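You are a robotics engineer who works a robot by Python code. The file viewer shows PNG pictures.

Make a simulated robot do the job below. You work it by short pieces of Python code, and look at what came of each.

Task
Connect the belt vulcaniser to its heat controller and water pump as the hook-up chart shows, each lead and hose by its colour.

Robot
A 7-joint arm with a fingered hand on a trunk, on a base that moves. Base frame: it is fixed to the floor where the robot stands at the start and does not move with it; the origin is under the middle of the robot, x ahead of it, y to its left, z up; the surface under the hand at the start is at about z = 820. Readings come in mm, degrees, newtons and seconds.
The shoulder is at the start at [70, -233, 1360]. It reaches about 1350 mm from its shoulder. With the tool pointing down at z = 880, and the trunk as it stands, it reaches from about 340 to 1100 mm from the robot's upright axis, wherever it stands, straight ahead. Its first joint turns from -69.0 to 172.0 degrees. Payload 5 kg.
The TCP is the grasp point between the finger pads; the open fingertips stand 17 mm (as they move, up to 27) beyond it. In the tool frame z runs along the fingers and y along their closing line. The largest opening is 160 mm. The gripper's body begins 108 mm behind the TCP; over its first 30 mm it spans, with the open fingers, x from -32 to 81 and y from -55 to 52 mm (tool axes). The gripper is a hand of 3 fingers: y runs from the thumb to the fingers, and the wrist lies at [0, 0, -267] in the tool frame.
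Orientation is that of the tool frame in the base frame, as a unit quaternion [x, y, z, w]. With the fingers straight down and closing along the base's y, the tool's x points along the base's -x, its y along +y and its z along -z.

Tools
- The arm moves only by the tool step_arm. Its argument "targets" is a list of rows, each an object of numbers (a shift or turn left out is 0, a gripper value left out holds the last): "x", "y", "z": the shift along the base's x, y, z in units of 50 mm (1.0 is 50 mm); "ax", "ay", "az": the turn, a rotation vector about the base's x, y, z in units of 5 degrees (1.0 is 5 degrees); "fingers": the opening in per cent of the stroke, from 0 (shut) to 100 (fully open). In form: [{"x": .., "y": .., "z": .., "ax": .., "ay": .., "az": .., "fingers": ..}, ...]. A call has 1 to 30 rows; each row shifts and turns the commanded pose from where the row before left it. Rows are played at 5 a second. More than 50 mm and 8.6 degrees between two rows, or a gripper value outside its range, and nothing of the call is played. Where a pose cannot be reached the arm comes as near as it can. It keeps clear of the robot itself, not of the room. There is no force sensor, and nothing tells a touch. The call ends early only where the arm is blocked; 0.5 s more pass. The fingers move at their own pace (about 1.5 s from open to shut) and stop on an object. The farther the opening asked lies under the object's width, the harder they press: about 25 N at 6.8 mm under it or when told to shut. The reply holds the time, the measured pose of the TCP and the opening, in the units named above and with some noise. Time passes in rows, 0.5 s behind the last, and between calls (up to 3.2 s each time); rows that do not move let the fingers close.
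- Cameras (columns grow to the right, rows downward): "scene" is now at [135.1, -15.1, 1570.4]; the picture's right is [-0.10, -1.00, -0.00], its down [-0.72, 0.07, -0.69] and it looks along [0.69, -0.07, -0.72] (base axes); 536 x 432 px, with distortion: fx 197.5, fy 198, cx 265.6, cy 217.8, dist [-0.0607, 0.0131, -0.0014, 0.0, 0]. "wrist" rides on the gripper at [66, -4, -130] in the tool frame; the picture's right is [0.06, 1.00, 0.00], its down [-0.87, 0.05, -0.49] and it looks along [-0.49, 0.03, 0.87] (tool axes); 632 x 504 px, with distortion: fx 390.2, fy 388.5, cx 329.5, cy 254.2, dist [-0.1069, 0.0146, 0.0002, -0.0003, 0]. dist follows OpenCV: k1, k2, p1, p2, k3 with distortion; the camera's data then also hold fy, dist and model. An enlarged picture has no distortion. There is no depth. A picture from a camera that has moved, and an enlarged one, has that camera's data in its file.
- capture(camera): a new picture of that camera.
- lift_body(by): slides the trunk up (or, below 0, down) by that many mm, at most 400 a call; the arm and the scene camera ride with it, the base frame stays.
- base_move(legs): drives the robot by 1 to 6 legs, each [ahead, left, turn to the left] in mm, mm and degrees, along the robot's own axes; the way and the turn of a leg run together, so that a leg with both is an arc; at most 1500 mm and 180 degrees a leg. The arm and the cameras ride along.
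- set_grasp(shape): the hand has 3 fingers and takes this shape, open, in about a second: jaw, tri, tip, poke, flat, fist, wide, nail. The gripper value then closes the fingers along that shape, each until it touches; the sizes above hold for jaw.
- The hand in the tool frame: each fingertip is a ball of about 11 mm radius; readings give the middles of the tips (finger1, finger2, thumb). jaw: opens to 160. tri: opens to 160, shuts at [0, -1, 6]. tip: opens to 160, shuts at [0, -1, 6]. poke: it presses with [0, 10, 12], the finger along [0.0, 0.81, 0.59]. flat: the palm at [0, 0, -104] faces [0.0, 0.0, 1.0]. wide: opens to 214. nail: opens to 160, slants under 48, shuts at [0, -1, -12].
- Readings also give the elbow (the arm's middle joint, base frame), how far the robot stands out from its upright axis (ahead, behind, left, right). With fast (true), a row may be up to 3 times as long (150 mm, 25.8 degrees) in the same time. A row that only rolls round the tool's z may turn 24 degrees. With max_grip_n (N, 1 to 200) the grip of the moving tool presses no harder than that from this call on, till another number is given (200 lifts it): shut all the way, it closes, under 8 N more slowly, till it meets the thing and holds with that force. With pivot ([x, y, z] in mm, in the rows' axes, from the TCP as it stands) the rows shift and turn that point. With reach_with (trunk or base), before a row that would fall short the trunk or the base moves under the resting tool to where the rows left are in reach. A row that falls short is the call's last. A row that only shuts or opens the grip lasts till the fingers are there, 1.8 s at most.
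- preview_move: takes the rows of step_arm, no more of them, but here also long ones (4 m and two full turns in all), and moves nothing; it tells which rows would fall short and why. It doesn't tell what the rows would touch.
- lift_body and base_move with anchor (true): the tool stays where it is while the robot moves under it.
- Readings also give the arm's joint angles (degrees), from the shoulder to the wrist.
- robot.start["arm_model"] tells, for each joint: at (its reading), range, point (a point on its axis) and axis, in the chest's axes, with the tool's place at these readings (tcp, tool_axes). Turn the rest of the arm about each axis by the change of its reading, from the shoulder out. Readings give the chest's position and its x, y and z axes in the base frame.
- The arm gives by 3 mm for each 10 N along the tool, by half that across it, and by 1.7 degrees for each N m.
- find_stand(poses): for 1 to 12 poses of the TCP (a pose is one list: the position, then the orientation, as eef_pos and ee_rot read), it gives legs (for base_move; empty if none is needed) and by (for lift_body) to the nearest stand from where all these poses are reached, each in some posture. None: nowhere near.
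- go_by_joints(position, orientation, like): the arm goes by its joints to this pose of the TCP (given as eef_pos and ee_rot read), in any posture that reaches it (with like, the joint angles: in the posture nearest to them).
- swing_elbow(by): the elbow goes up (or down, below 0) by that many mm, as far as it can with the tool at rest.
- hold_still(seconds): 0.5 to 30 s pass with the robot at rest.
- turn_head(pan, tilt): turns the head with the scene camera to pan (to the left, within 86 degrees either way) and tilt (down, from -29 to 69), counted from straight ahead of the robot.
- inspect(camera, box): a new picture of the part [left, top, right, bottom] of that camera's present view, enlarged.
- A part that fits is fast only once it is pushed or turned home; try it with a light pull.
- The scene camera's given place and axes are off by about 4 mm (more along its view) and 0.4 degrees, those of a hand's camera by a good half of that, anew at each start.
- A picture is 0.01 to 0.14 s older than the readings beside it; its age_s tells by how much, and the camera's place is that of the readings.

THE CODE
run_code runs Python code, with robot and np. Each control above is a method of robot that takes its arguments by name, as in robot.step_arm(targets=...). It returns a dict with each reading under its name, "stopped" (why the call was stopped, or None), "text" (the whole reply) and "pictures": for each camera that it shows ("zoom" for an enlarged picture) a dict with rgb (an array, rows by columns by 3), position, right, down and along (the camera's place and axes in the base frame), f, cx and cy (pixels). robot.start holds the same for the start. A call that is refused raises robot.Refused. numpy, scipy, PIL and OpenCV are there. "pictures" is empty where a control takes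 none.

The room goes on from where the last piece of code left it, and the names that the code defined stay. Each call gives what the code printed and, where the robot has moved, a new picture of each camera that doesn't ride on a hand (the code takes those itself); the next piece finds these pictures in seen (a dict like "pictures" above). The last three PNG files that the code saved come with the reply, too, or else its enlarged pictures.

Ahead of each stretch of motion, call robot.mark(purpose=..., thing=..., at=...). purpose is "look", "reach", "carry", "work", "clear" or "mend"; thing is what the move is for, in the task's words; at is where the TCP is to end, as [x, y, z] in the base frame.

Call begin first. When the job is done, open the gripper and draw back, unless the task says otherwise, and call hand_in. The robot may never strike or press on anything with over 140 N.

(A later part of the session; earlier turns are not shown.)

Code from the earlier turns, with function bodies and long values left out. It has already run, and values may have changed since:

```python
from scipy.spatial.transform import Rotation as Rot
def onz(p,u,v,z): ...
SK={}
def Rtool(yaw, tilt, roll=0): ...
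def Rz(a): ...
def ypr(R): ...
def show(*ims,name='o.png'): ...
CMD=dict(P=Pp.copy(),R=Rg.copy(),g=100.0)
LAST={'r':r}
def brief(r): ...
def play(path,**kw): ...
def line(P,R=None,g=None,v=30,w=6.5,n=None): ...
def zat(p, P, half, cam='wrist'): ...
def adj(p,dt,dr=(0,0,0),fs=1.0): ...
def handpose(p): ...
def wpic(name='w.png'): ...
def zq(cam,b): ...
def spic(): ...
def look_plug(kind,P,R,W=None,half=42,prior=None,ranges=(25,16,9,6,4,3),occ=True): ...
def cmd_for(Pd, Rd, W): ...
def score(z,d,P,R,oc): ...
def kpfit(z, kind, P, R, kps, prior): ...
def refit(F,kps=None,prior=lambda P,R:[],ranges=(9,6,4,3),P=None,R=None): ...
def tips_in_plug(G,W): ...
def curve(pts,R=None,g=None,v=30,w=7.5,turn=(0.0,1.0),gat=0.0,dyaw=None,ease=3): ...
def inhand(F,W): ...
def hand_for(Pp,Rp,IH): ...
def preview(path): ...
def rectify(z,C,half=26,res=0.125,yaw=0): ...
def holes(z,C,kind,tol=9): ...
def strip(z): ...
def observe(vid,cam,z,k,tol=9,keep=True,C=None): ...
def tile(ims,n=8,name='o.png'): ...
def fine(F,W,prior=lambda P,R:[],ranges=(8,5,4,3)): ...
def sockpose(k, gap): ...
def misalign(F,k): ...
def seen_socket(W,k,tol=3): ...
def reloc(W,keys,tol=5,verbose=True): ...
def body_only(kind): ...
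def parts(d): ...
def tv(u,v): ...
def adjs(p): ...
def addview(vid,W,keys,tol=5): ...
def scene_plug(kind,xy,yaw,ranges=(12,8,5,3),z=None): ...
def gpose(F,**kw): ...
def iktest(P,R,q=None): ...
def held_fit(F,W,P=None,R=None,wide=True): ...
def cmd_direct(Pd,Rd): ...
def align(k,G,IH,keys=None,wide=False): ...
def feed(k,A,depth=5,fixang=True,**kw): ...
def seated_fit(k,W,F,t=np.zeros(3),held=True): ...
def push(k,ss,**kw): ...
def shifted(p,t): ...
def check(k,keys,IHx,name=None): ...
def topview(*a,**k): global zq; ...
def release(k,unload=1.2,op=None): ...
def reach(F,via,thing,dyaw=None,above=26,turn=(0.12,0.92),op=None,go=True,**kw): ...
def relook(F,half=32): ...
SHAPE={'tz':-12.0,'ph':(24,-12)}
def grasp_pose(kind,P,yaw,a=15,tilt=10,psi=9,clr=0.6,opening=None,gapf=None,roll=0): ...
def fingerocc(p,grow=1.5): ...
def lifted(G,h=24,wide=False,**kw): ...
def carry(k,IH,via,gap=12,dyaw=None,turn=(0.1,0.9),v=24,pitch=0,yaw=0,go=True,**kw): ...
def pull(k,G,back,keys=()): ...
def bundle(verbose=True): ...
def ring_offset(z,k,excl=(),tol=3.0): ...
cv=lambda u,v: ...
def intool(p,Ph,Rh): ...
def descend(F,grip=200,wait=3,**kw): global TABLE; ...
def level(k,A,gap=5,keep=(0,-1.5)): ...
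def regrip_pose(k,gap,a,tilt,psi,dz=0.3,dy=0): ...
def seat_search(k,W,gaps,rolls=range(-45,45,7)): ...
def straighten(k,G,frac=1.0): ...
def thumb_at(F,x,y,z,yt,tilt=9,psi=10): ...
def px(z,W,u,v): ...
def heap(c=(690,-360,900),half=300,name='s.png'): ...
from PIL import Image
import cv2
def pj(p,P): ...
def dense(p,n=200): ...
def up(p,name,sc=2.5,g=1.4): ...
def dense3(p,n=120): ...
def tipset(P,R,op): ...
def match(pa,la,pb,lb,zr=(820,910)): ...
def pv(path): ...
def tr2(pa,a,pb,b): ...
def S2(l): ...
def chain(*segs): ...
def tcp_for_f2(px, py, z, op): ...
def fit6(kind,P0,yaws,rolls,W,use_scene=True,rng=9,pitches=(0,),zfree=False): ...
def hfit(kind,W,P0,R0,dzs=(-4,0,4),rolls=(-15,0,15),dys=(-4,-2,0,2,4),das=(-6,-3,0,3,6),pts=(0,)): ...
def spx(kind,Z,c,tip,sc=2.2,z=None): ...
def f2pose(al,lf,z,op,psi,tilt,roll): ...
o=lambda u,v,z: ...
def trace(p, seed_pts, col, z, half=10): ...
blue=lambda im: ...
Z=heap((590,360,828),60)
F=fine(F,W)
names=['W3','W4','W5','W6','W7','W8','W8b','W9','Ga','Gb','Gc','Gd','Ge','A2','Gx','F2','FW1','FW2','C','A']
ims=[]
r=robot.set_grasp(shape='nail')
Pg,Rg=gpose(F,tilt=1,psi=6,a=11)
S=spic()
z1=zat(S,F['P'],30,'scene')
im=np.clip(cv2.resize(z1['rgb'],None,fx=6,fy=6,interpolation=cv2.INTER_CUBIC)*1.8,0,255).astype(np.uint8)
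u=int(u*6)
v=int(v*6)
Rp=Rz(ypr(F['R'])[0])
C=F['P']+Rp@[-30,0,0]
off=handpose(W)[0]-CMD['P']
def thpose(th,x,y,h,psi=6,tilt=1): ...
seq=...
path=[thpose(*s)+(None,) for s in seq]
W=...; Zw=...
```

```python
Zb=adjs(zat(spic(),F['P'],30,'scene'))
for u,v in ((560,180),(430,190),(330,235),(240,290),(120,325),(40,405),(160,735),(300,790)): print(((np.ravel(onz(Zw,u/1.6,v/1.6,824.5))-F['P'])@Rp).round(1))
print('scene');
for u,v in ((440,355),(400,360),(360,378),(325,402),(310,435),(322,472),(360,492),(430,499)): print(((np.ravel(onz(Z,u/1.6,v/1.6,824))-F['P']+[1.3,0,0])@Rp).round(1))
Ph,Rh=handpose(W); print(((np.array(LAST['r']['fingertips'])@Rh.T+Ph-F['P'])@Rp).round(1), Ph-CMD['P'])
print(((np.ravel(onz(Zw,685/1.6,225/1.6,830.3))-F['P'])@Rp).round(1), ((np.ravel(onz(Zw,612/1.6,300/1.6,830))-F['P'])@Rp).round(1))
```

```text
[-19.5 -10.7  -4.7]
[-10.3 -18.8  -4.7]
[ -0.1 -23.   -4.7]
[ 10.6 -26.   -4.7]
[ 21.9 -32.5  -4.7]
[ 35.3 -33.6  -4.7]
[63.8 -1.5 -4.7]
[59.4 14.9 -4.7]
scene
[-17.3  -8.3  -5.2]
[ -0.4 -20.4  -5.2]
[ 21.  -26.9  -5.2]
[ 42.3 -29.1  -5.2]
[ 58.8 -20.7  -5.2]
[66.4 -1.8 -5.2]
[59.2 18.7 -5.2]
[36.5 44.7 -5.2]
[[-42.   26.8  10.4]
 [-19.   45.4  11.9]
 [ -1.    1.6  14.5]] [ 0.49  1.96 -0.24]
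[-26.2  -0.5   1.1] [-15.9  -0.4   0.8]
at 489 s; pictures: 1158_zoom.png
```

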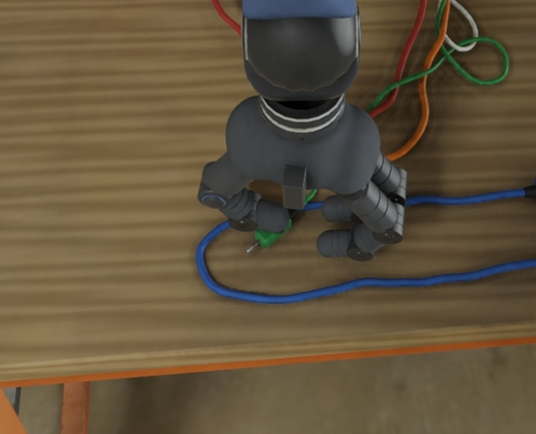

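```python
off=np.array([0.7,2.2,-0.4])
def th2(x,y,h,yaw,roll=-3):
    X=F['P']+Rp@[x,y,0]; X[2]=821+h; R=Rp@Rtool(yaw,1,roll*0); return X-R@[0,-24.5,-13]-off,R,None
path=[th2(-1,1.6,29,40),th2(6,-12,29,34),th2(10,-20,26,29),th2(10,-20,19,27),th2(10,-19.5,15,26),th2(10,-15,14.5,27),th2(10,-8,14,30),th2(9,-1,13.5,34),th2(7,4,13.5,37),th2(6,-1,13.5,38)]
if pv(path):
    play(path); W=wpic(); Zw=zat(W,F['P']+Rp@[0,12,0],50); up(Zw,'zw.png',1.6,1.1)
```

```text
every row is in reach
t 491.5 stopped None pos [568.3 344.  822.9] err [-1.69 -0.02  1.  ] [ 0.35  0.11 -0.18] w 24.3 q [84.4, 18.8, -126.0, 108.8, -54.7, -15.6, -78.7] tips [[14.4, 22.7, -10.4], [-15.2, 22.1, -11.3], [-0.8, -23.0, -13.9]]
at 492 s; pictures: scene, w.png, zw.png
```

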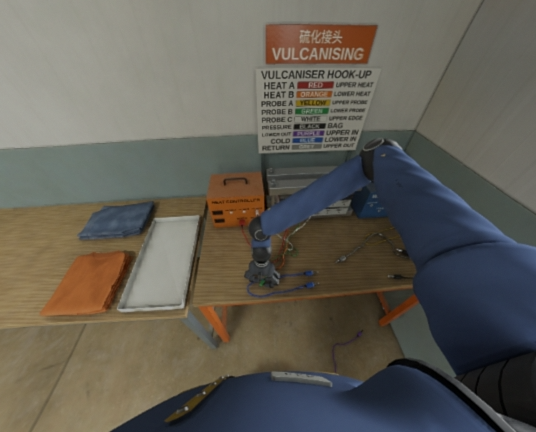

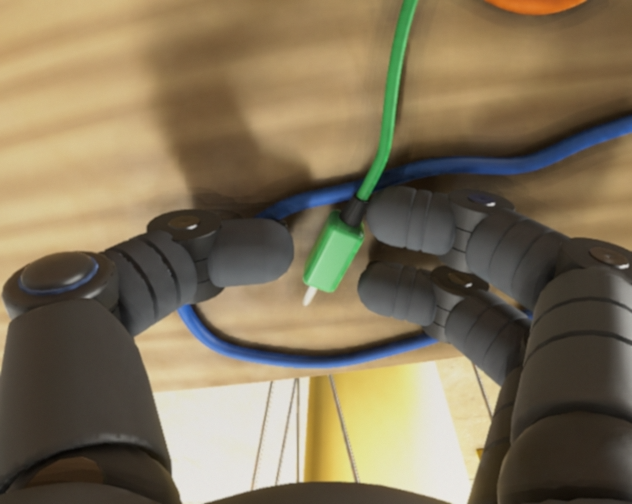

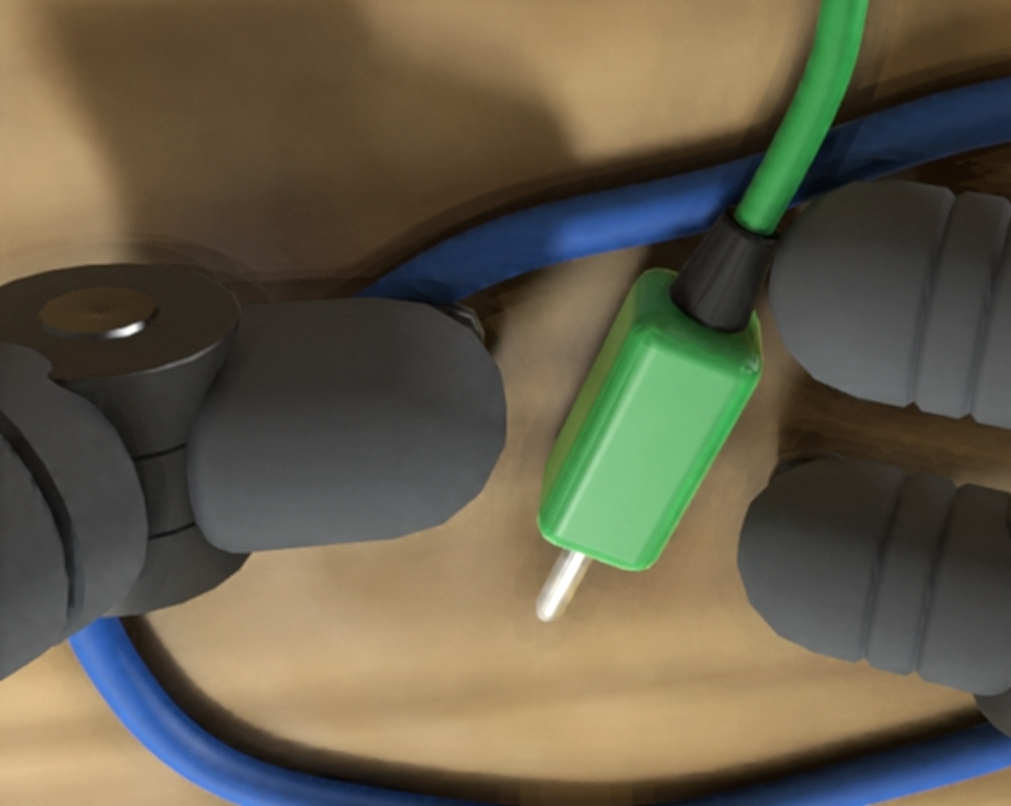

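```python
P0=np.ravel(onz(Zw,655/1.6,420/1.6,829))
F=fit6('probe',P0,[140,146,152],[0],W,use_scene=False,rng=3,pitches=(3,)); F=fine(F,W); F['W']=W
Rp=Rz(ypr(F['R'])[0]); Ph,Rh=handpose(W); print(((np.array(LAST['r']['fingertips'])@Rh.T+Ph-F['P'])@Rp).round(1), Ph-CMD['P'],ypr(Rp.T@CMD['R']@Rtool(0,0).T))
for u,v in ((1000,108),(860,150),(700,195),(560,228),(470,258),(400,295),(95,630),(150,715)): print(((np.ravel(onz(Zw,u/1.6,v/1.6,824.5))-F['P'])@Rp).round(1))
Z=heap((570,350,828),60); show(F['im'])
```

```text
fit6 [565.62 344.05 828.83] [145.08   3.26   0.53] rms 0.51 score 9.0
fine probe P [565.41 344.1  828.56] ypr [145.01   3.27   0.41] rms 0.59 n 376
[[-23.9  13.2   3.4]
 [  4.1  22.8   4.9]
 [  5.9 -24.5   7.5]] [-0.78  1.28  0.07] [20.22 -1.    0.  ]
[-42.6  17.6  -4.1]
[-33.7   7.5  -4.1]
[-23.5  -4.6  -4.1]
[-14.8 -15.7  -4.1]
[ -8.2 -22.8  -4.1]
[ -1.6 -27.8  -4.1]
[ 53.6 -46.6  -4.1]
[ 63.9 -37.6  -4.1]
at 492 s; pictures: s.png, o.png
```

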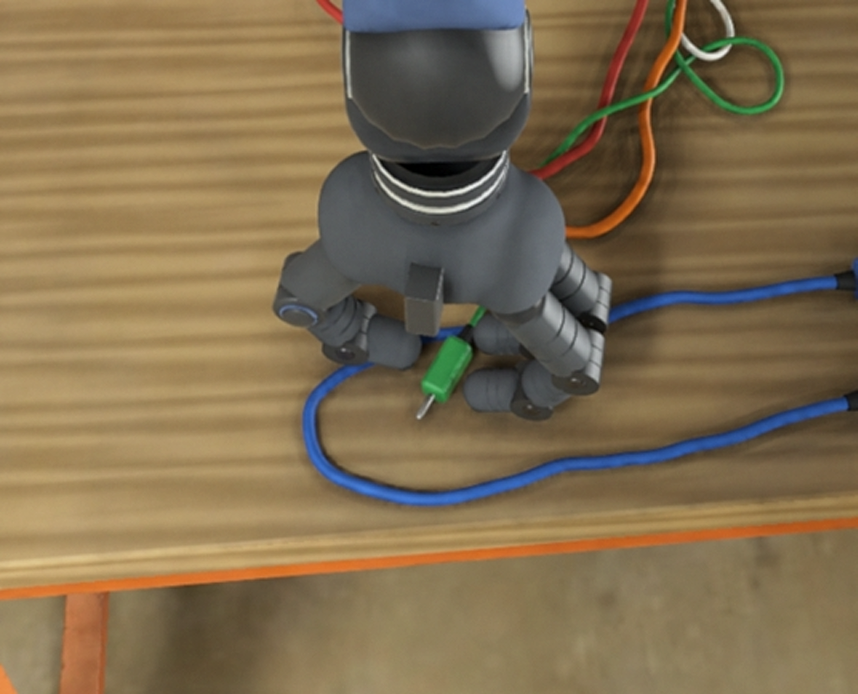

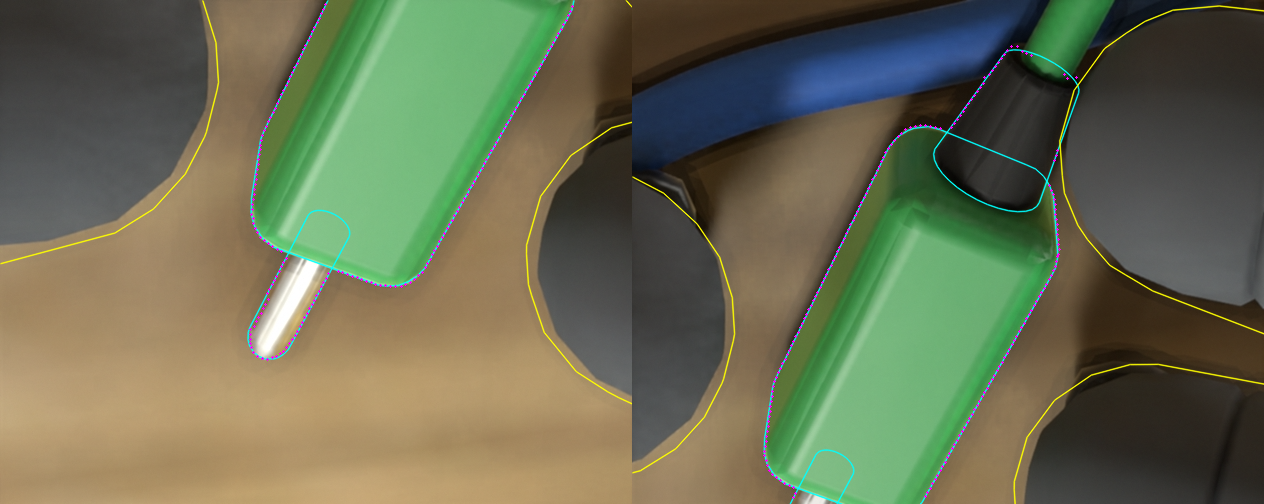

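```python
off=Ph-CMD['P']
def th3(x,y,h,psi,roll=2.5,tilt=1.5):
    X=F['P']+Rp@[x,y,0]; X[2]=820.9+h; R=Rp@Rot.from_euler('x',roll,degrees=True).as_matrix()@Rtool(psi,tilt); return X-R@[0,-24,-13.3]-off,R,None
path=[th3(6,-20,13,18,1),th3(4,-19,11,15),th3(-1,-19,10.3,11),th3(-6,-19,10,8),th3(-8.5,-19,9.6,7)]
for P_,R_,_ in path: print(((np.array([[15,22.5,-11.3],[-15,22.5,-11.3],[0,-24,-13.3]])@R_.T+P_+off-F['P'])@Rp).round(1).tolist())
play(path); W=wpic(); Ph,Rh=handpose(W); F2=fine(held_fit(F,W),W); F2['W']=W; print(tips_in_plug(F2,W).round(1).tolist(),Ph-CMD['P']); Zw=zat(W,F['P'],50); up(Zw,'zw.png',1.6,1.1)
```

```text
[[-22.6, 19.6, 3.6], [5.9, 28.9, 4.6], [6.0, -20.0, 5.3]]
[[-22.5, 22.1, 2.7], [6.5, 29.8, 3.9], [4.0, -19.0, 3.3]]
[[-24.5, 23.9, 2.1], [4.9, 29.5, 3.2], [-1.0, -19.0, 2.6]]
[[-27.3, 25.0, 1.9], [2.4, 29.2, 2.8], [-6.0, -19.0, 2.3]]
[[-29.0, 25.4, 1.5], [0.8, 29.0, 2.4], [-8.5, -19.0, 1.9]]
t 493.3 stopped None pos [571.9 333.9 822.7] err [-0.25  1.88  4.52] [ 0.93 -0.17  0.35] w 24.6 q [83.4, 20.0, -124.2, 107.6, -57.1, -14.0, -67.5] tips [[15.2, 22.6, -12.8], [-15.2, 22.1, -11.3], [-0.8, -23.0, -13.9]]
held [564.25 338.46 828.61] [146.67   1.76   0.62] rms 0.49 score 8.4 tips [[-27.2, 19.6, 5.3], [3.1, 22.1, 5.8], [-6.9, -24.2, 6.9]]
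fine probe P [564.07 338.52 828.4 ] ypr [146.59   1.63   0.35] rms 0.58 n 364
[[-27.4, 19.5, 5.7], [2.9, 22.0, 6.1], [-7.0, -24.3, 7.0]] [0.43 2.29 3.97]
at 493 s; pictures: scene, w.png, zw.png
```

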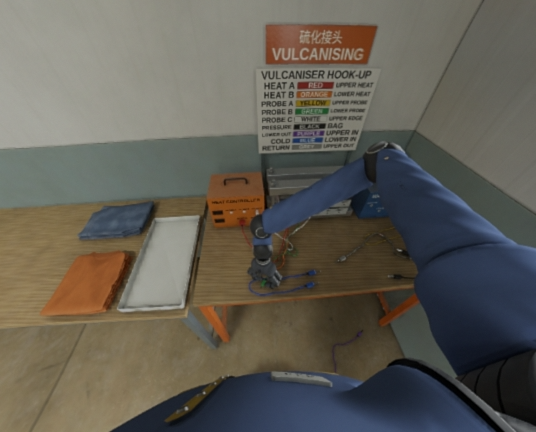

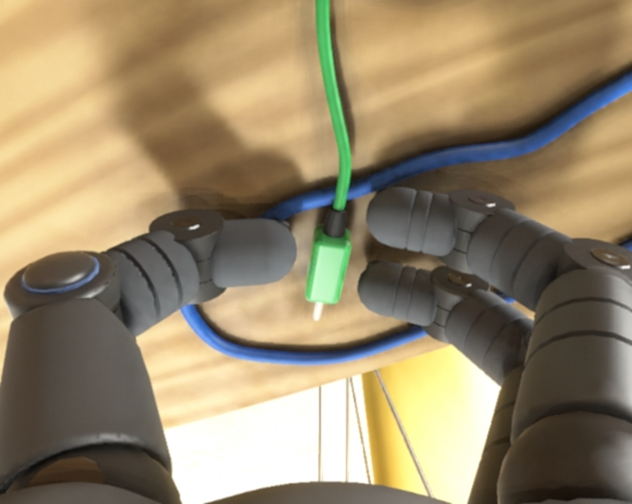

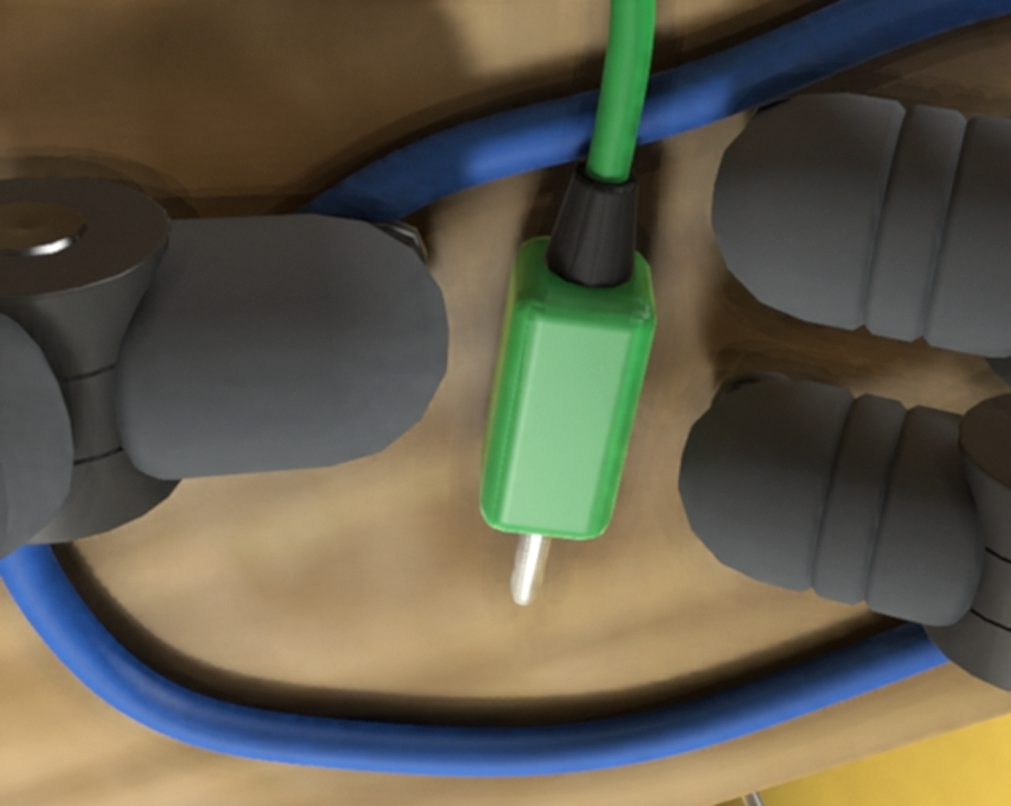

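```python
P0=CMD['P'].copy(); R1=CMD['R']@Rot.from_euler('x',2.5,degrees=True).as_matrix(); print(ypr(Rp.T@R1@Rtool(0,0).T))
P1=P0+[0,0,2.0]+Rp@[-0.5,0,0]
play([(P1,R1,None),(P1,R1,0)]+[(P1,R1,None)]*3,max_grip_n=5)
W=wpic(); G=fine(held_fit(F2,W),W); G.update(W=W,IH=inhand(G,W)); print(tips_in_plug(G,W).round(1).tolist(),handpose(W)[0]-CMD['P'])
G1=lifted(G,h=24,wide=True)
```

```text
[ 6.93 -1.8  -0.02]
t 495.0 stopped None pos [572.7 330.7 822. ] err [ 0.14 -1.04  1.82] [ 0.5   0.09 -0.07] w 7.2 q [83.2, 21.5, -124.2, 108.6, -55.5, -15.5, -68.3] tips [[15.4, 8.4, -11.4], [-14.9, 11.7, -12.3], [-0.8, -23.0, -13.9]]
held [565.22 343.35 828.41] [147.69   0.24  -2.05] rms 0.61 score 8.6 tips [[-29.2, 12.7, 4.9], [0.7, 18.1, 7.2], [-10.9, -17.5, 7.2]]
fine probe P [564.94 343.47 828.04] ypr [147.7   -0.18  -2.01] rms 0.71 n 305
[[-29.5, 12.6, 5.4], [0.4, 18.1, 7.5], [-11.1, -17.6, 7.6]] [0.53 0.07 1.99]
t 496.4 stopped None pos [571.6 331.8 844.5] err [-0.96  0.06  0.32] [0.36 0.   0.04] w 2.5 q [84.7, 21.9, -123.3, 110.4, -56.9, -14.8, -66.9] tips [[14.7, 7.0, -10.6], [-15.1, 10.8, -10.1], [0.6, -20.1, -12.8]]
held [563.83 344.27 847.89] [145.5   -0.06  -5.96] rms 0.44 score 9.8 tips [[-29.2, 8.6, 6.4], [-0.0, 15.7, 7.7], [-12.2, -16.9, 6.7]]
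fine probe P [563.77 344.29 847.78] ypr [145.51  -0.3   -6.29] rms 0.55 n 216
shift in hand [-0.25  1.07  1.44] [4.34 0.27 2.14] tips [[-29.3, 8.5, 6.7], [-0.1, 15.6, 7.9], [-12.3, -16.9, 6.7]]
at 496 s; pictures: scene, w.png, o.png
```

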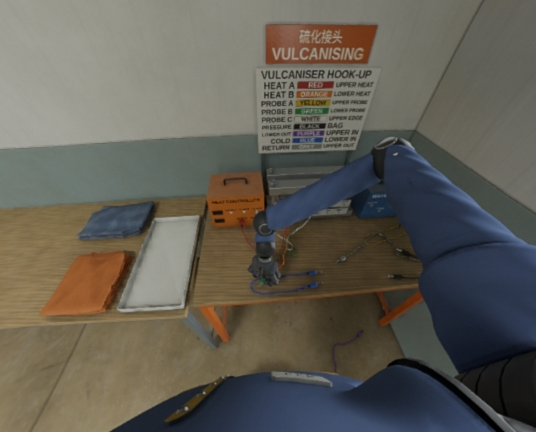

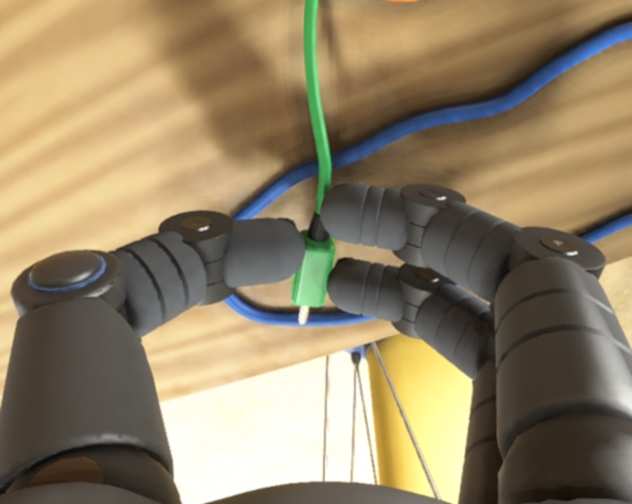

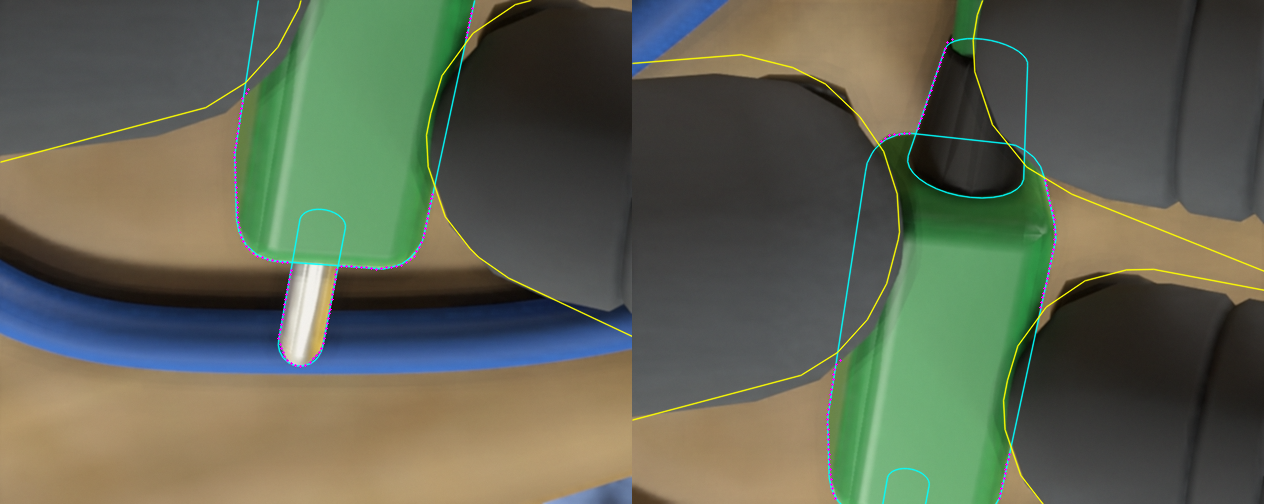

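```python
IH=G1['IH']
Rh1=Rtool(62,3,8); Pd=np.array([765,425,868.])-Rh1@IH[0]
path=curve([(600,385,848),(680,418,852),Pd],Rh1,v=22,w=8,ease=2.5); print(len(path))
if pv(path):
    robot.mark(purpose='carry',thing='green lead plug to PROBE B',at=(SK['PB']-[45,0,0]).tolist()); play(path,max_grip_n=6)
    W=wpic(); Ph,Rh=handpose(W); G2=fine(held_fit(G1,W,Ph+Rh@IH[0],Rh@IH[1]),W); G2.update(W=W,IH=inhand(G2,W)); print(tips_in_plug(G2,W).round(1).tolist(),G2['IH'][0]-IH[0],Rot.from_matrix(G2['IH'][1]@IH[1].T).as_rotvec(degrees=True)); show(G2['im']); Z=heap((760,300,850),160)
```

```text
15
every row is in reach
t 499.8 stopped None pos [753.8 416.8 863.2] err [ 0.16  0.39 -1.  ] [ 0.27 -0.05  0.12] w 2.0 q [77.8, 16.4, -105.2, 81.7, -66.2, -1.5, 3.1] tips [[14.7, 7.0, -10.6], [-15.7, 11.2, -10.9], [0.6, -20.1, -12.8]]
held [765.81 426.1  865.31] [55.59 -1.91  2.15] rms 0.47 score 9.7 tips [[-29.6, 8.6, 8.0], [0.2, 16.0, 9.3], [-12.7, -16.9, 7.7]]
fine probe P [765.76 425.98 865.53] ypr [55.56 -1.81  2.09] rms 0.63 n 232
[[-29.5, 8.6, 7.7], [0.2, 16.0, 9.1], [-12.6, -16.9, 7.4]] [-0.42 -0.14  0.4 ] [ 0.15 -1.22 -0.22]
at 500 s; pictures: scene, w.png, o.png, s.png
```

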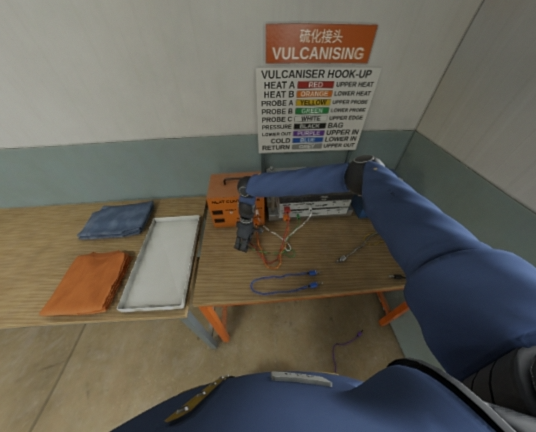

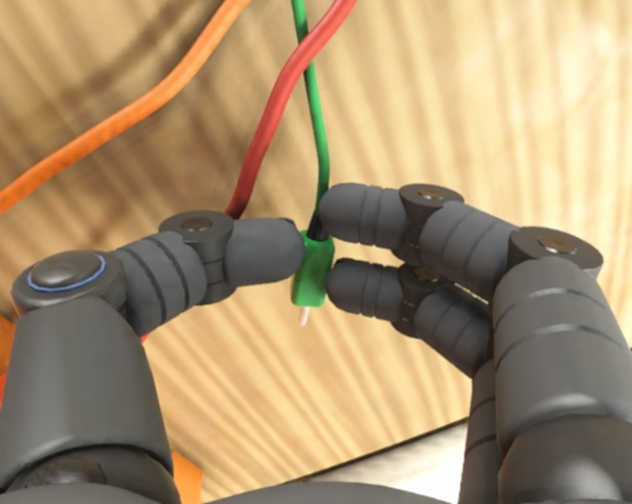

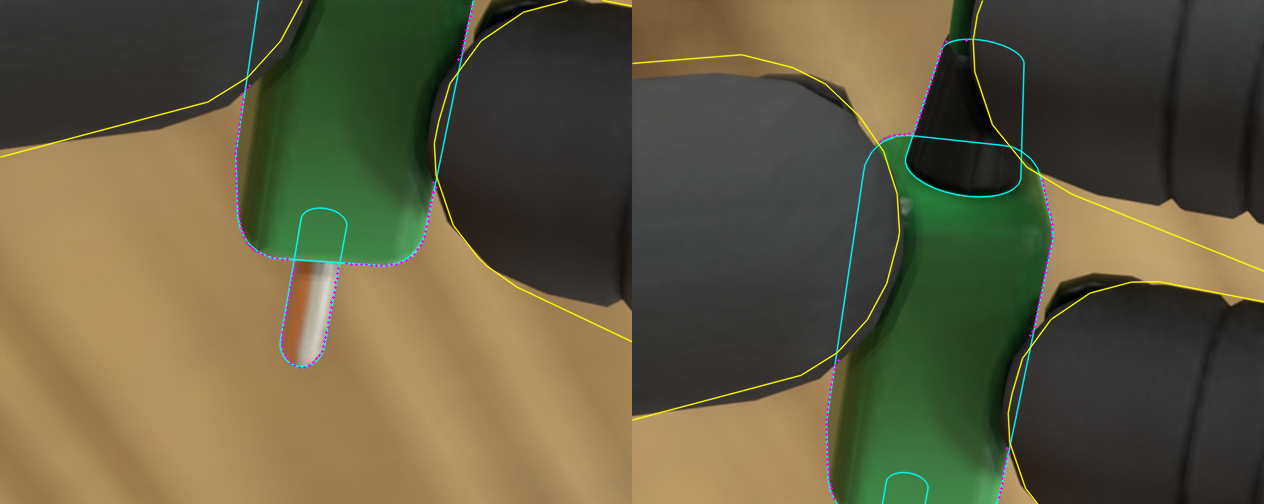

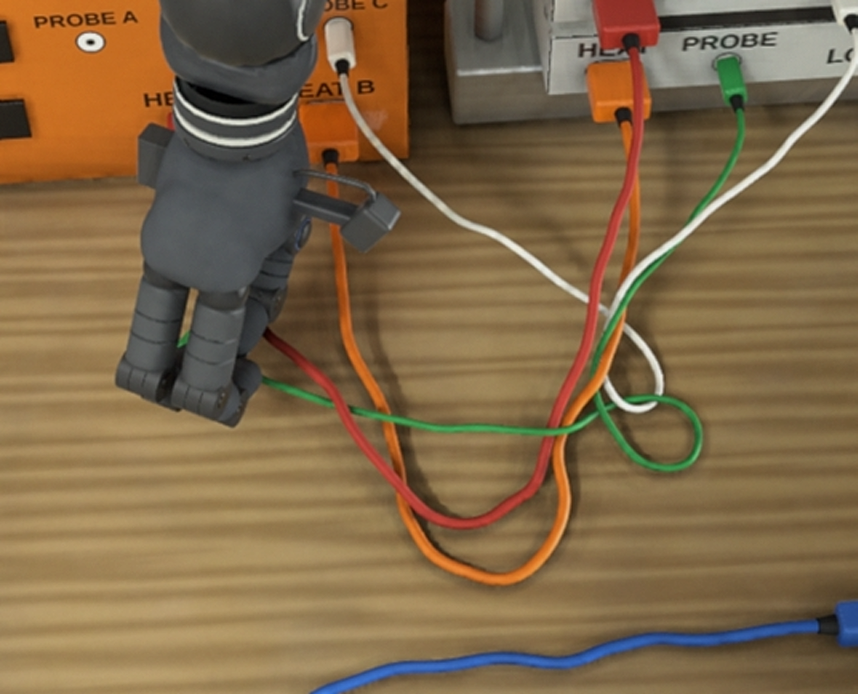

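```python
IH=G2['IH']; k='PB'; Pp,Rs=sockpose(k,9); Rpl=Rs@Rot.from_euler('x',6,degrees=True).as_matrix()
Pd,Rd=hand_for(Pp,Rpl,IH); Pc,Rc=cmd_direct(Pd,Rd); Pc=Pc-[0,0.8,0]; print(Pc,ypr(Rc@Rtool(0,0).T))
path=curve([(805,428,890),(850,420,922),Pc+[-10,2,-1],Pc],Rc,v=15,w=7,turn=(0.15,0.92),ease=2.5); print(len(path))
if pv(path):
    play(path,max_grip_n=7)
    Z=heap((780,300,870),160)
    A=align('PB',G2,IH,keys=['PB'],wide=True)
```

```text
[887.61 414.87 937.19] [ 4.83 -1.86 11.98]
14
every row is in reach
t 502.9 stopped None pos [886.6 415.9 936.9] err [-1.01  1.03 -0.29] [-0.23 -0.06  0.16] w 2.0 q [76.8, 16.2, -92.3, 69.3, -69.8, -3.3, 46.1] tips [[14.7, 7.0, -10.6], [-15.7, 11.2, -10.9], [0.6, -20.1, -12.8]]
reloc ['PB'] [1.1  0.11 1.09] res [0.0] sd [0.89 0.24 0.92]
held [900.08 410.78 936.9 ] [-0.97 -0.67  5.86] rms 0.6 score 8.7 tips [[-29.4, 8.6, 8.2], [0.4, 15.9, 9.2], [-12.6, -16.9, 7.7]]
fine probe P [899.95 410.7  937.22] ypr [-0.88 -0.41  5.83] rms 0.59 n 230
shift in hand [ 0.11  0.1  -0.21] [-0.04 -0.33 -0.28] tips [[-29.3, 8.7, 7.7], [0.5, 16.0, 8.9], [-12.5, -16.9, 7.3]]
PB tip - socket (along, left, up) [-9.51  0.27 -0.9 ] angles [ 0.27 -0.41  5.83]
hand-cmd [-0.39  0.88 -1.85]
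at 503 s; pictures: scene, s.png, w.png, o.png
```

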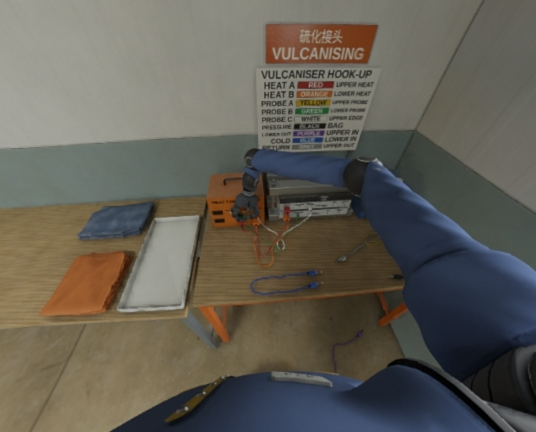

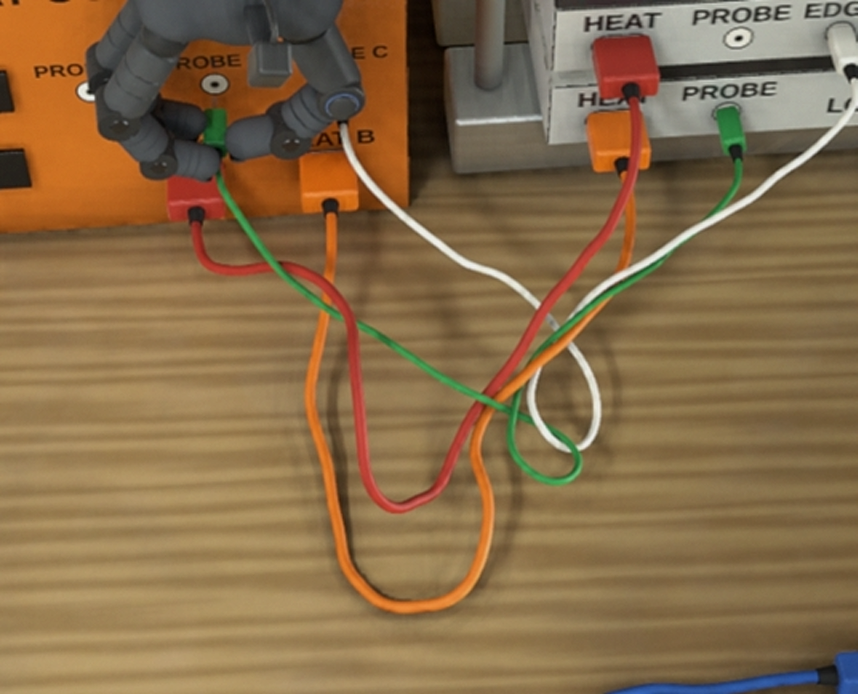

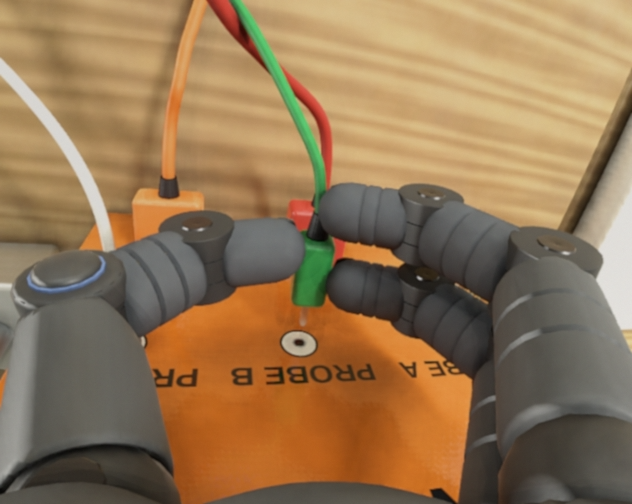

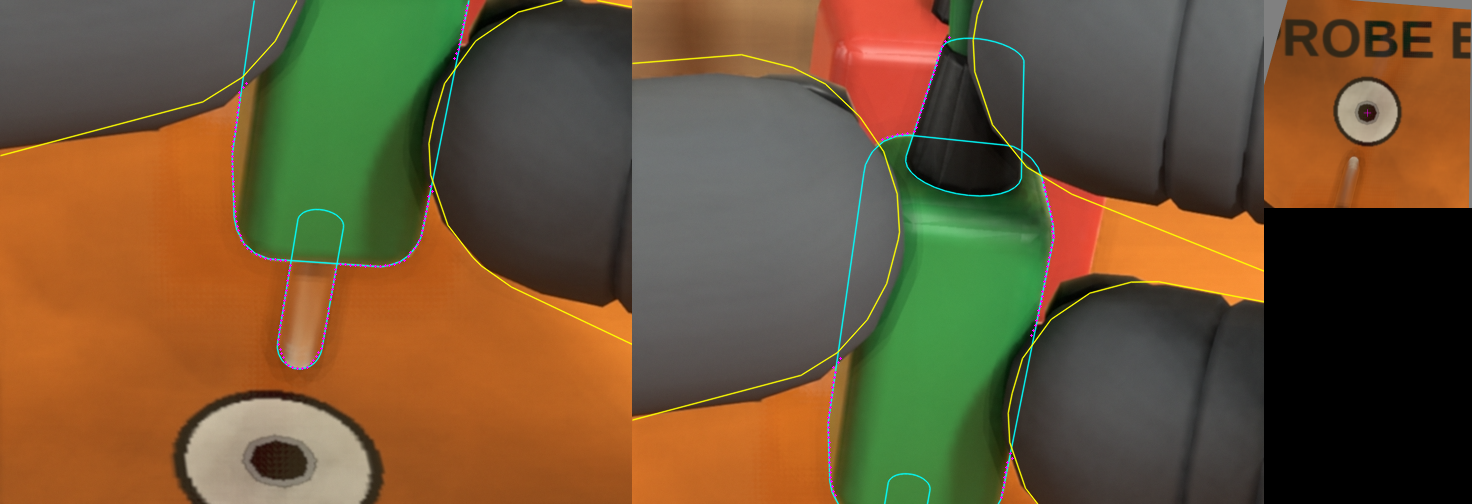

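```python
robot.mark(purpose='work',thing='press the green plug into PROBE B',at=(CMD['P']+[24,0,0]).tolist())
feed('PB',A,depth=7,max_grip_n=8)
C=check('PB',[],A['IH']); print(C['gap'])
```

```text
correction [-0.01 -0.27  0.9 ] [-0. -0.  0.]
t 504.7 stopped None pos [904.5 414.8 937.7] err [ 0.38  0.54 -0.39] [-0.23 -0.18  0.26] w 0.7 q [77.8, 14.9, -93.6, 66.0, -69.2, -1.4, 44.6] tips [[15.2, 5.6, -10.0], [-15.2, 10.2, -10.5], [0.6, -20.1, -12.8]]
PB face of plug - socket [-5.21 -0.44  0.41] angles [ 0.27 -1.72  4.97] rms 0.66 n 208
ring [-0.64  1.76] score 0.39 84 t [-0.   -0.66  0.19] -> [-0.81 -0.28 -0.56]
PB face of plug - socket [-6.37 -0.18  0.03] angles [ 0.38 -1.27  5.6 ] rms 0.56 n 197
hand - cmd [ 0.05  0.83 -1.38] tips [[-29.5, 7.5, 7.9], [0.3, 15.1, 9.0], [-12.4, -16.7, 7.9]]
6.372456648133857
at 505 s; pictures: scene, o.png
```

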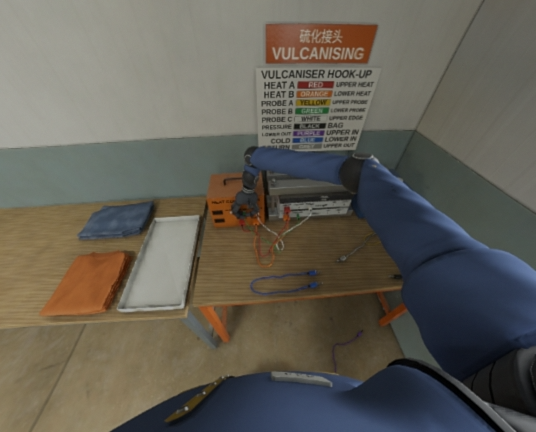

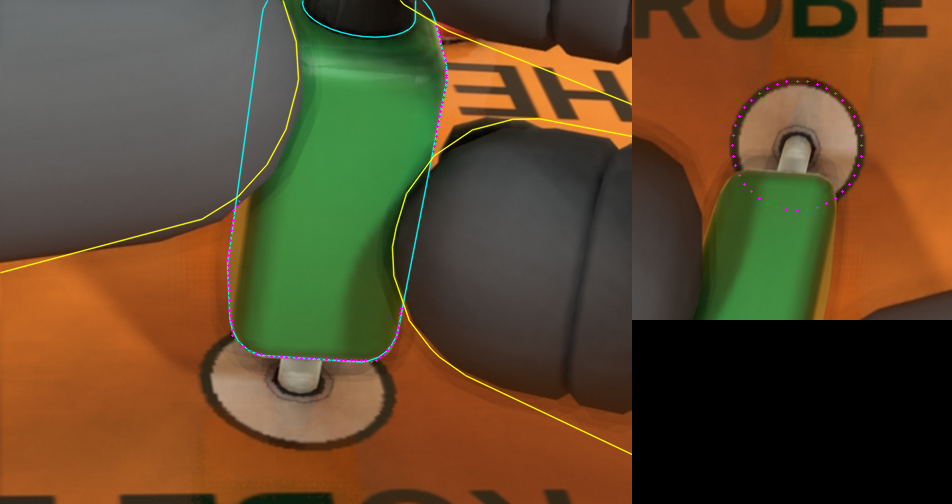

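```python
push('PB',(2,4.5,6.5,8,9.2,10.2),max_grip_n=15)
C2=check('PB',[],C['IH']); print(C2['gap'])
```

```text
t 506.2 stopped None pos [910.5 413.6 938.2] err [-3.81 -0.46  0.11] [-0.34 -0.06  0.15] w 0.3 q [77.9, 14.2, -93.7, 64.1, -69.3, -0.8, 43.6] tips [[15.2, 5.6, -10.0], [-15.0, 10.6, -11.6], [0.1, -19.3, -13.2]]
PB face of plug - socket [ 2.18 -0.19  0.16] angles [ 1.07 -2.59  3.11] rms 1.0 n 188
ring [-0.32  0.4 ] score 0.33 19 t [ 0.   -0.12  0.79] -> [-0.03  0.19  0.44]
PB face of plug - socket [ 1.21 -0.26  0.61] angles [ 1.17 -0.53  6.22] rms 1.05 n 199
hand - cmd [-3.48  0.32 -1.38] tips [[-30.4, 7.7, 6.7], [-0.8, 15.2, 9.2], [-13.2, -15.9, 7.7]]
-1.2090565116264442
at 506 s; pictures: scene, o.png
```

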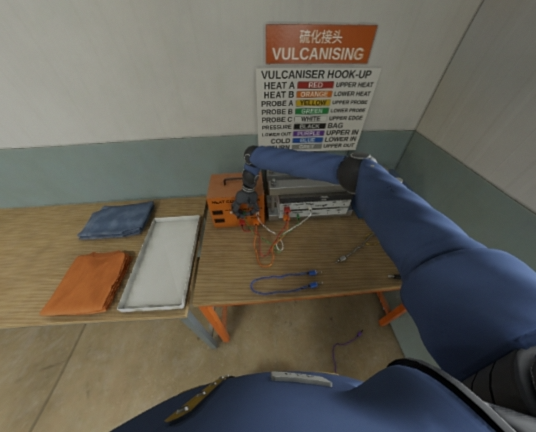

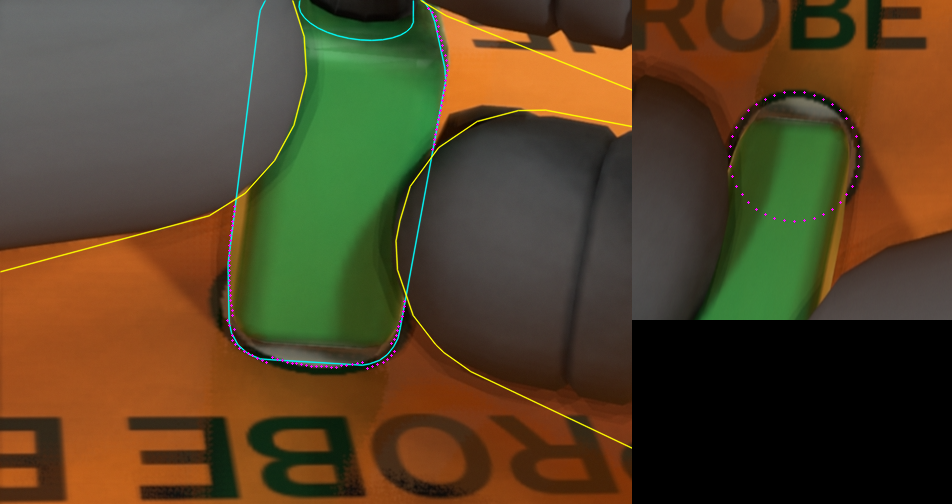

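```python
C2['IH']=C['IH']
C3=pull('PB',C2,4.9)
```

```text
t 507.5 stopped None pos [910.1 413.6 938.2] err [ 0.68 -0.56  0.11] [-0.23 -0.17  0.14] w 0.2 q [77.8, 14.6, -93.5, 64.9, -69.2, -1.2, 44.0] tips [[15.2, 5.6, -10.0], [-15.0, 10.6, -11.6], [0.1, -19.3, -13.2]]
PB face of plug - socket [3.39 0.4  0.36] angles [ 1.04 -2.09  3.56] rms 1.02 n 191
ring [-0.08  2.16] score 0.33 19 t [-0.   -0.8   0.25] -> [-0.9  -1.02 -0.74]
PB face of plug - socket [ 1.44 -0.27  0.58] angles [ 0.92 -1.25  6.43] rms 1.05 n 198
hand - cmd [ 1.51  0.35 -1.65] tips [[-30.5, 7.6, 7.0], [-0.9, 15.1, 9.2], [-13.2, -16.0, 7.8]]
at 508 s; pictures: scene, o.png
```

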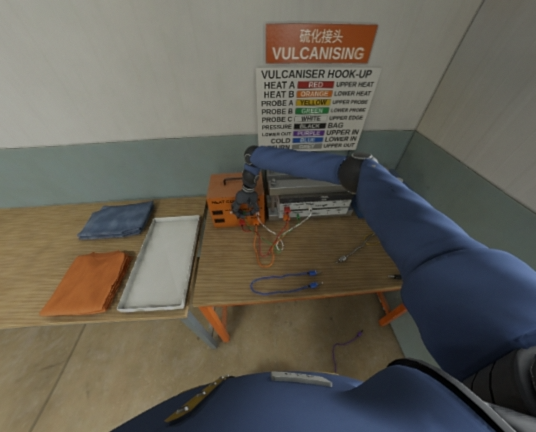

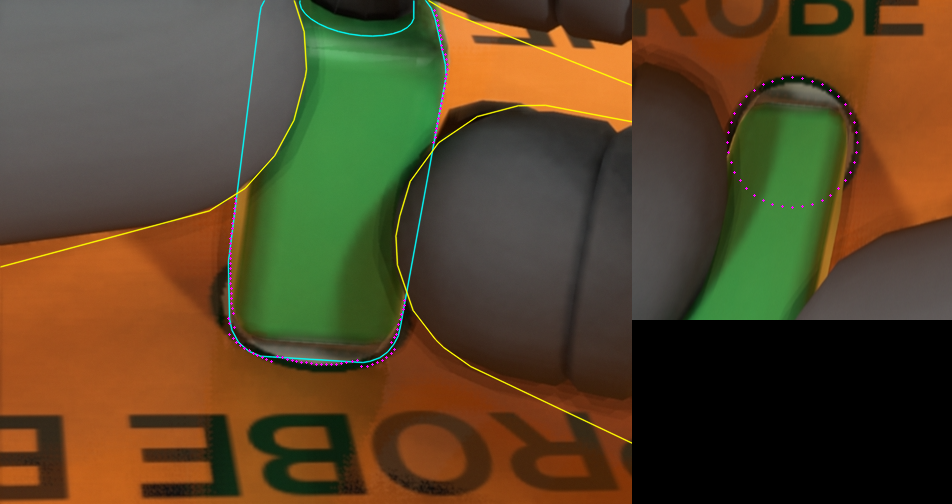

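```python
release('PB',unload=1.0,op=26)
P0=CMD['P'].copy()
path=curve([P0+[-3,0,22],P0+[-30,-5,70],(800,330,1080)],Rtool(-10,4),v=32,turn=(0.3,1))
if pv(path): play(path)
S=spic(); up(S,'s.png',2.2,1.3)
Z1=heap((850,300,900),150,'z1.png'); Z=heap((720,-380,850),260,'z2.png')
```

```text
t 509.4 stopped None pos [912.6 413.5 937.7] err [ 2.18 -0.64 -0.39] [-0.23 -0.17  0.14] w 26.5 q [77.8, 14.4, -93.5, 64.6, -69.2, -1.1, 43.8] tips [[15.6, 23.8, -11.7], [-15.6, 24.7, -11.8], [-0.1, -24.4, -12.4]]
every row is in reach
t 512.0 stopped None pos [ 801.   330.7 1079.9] err [ 1.   0.7 -0.1] [ 0.09 -0.38 -0.1 ] w 26.5 q [100.3, 21.5, -112.9, 96.3, -69.5, 2.9, 84.2] tips [[15.6, 23.8, -11.7], [-15.6, 24.7, -11.8], [-0.1, -24.4, -12.4]]
at 512 s; pictures: scene, s.png, z1.png, z2.png
```

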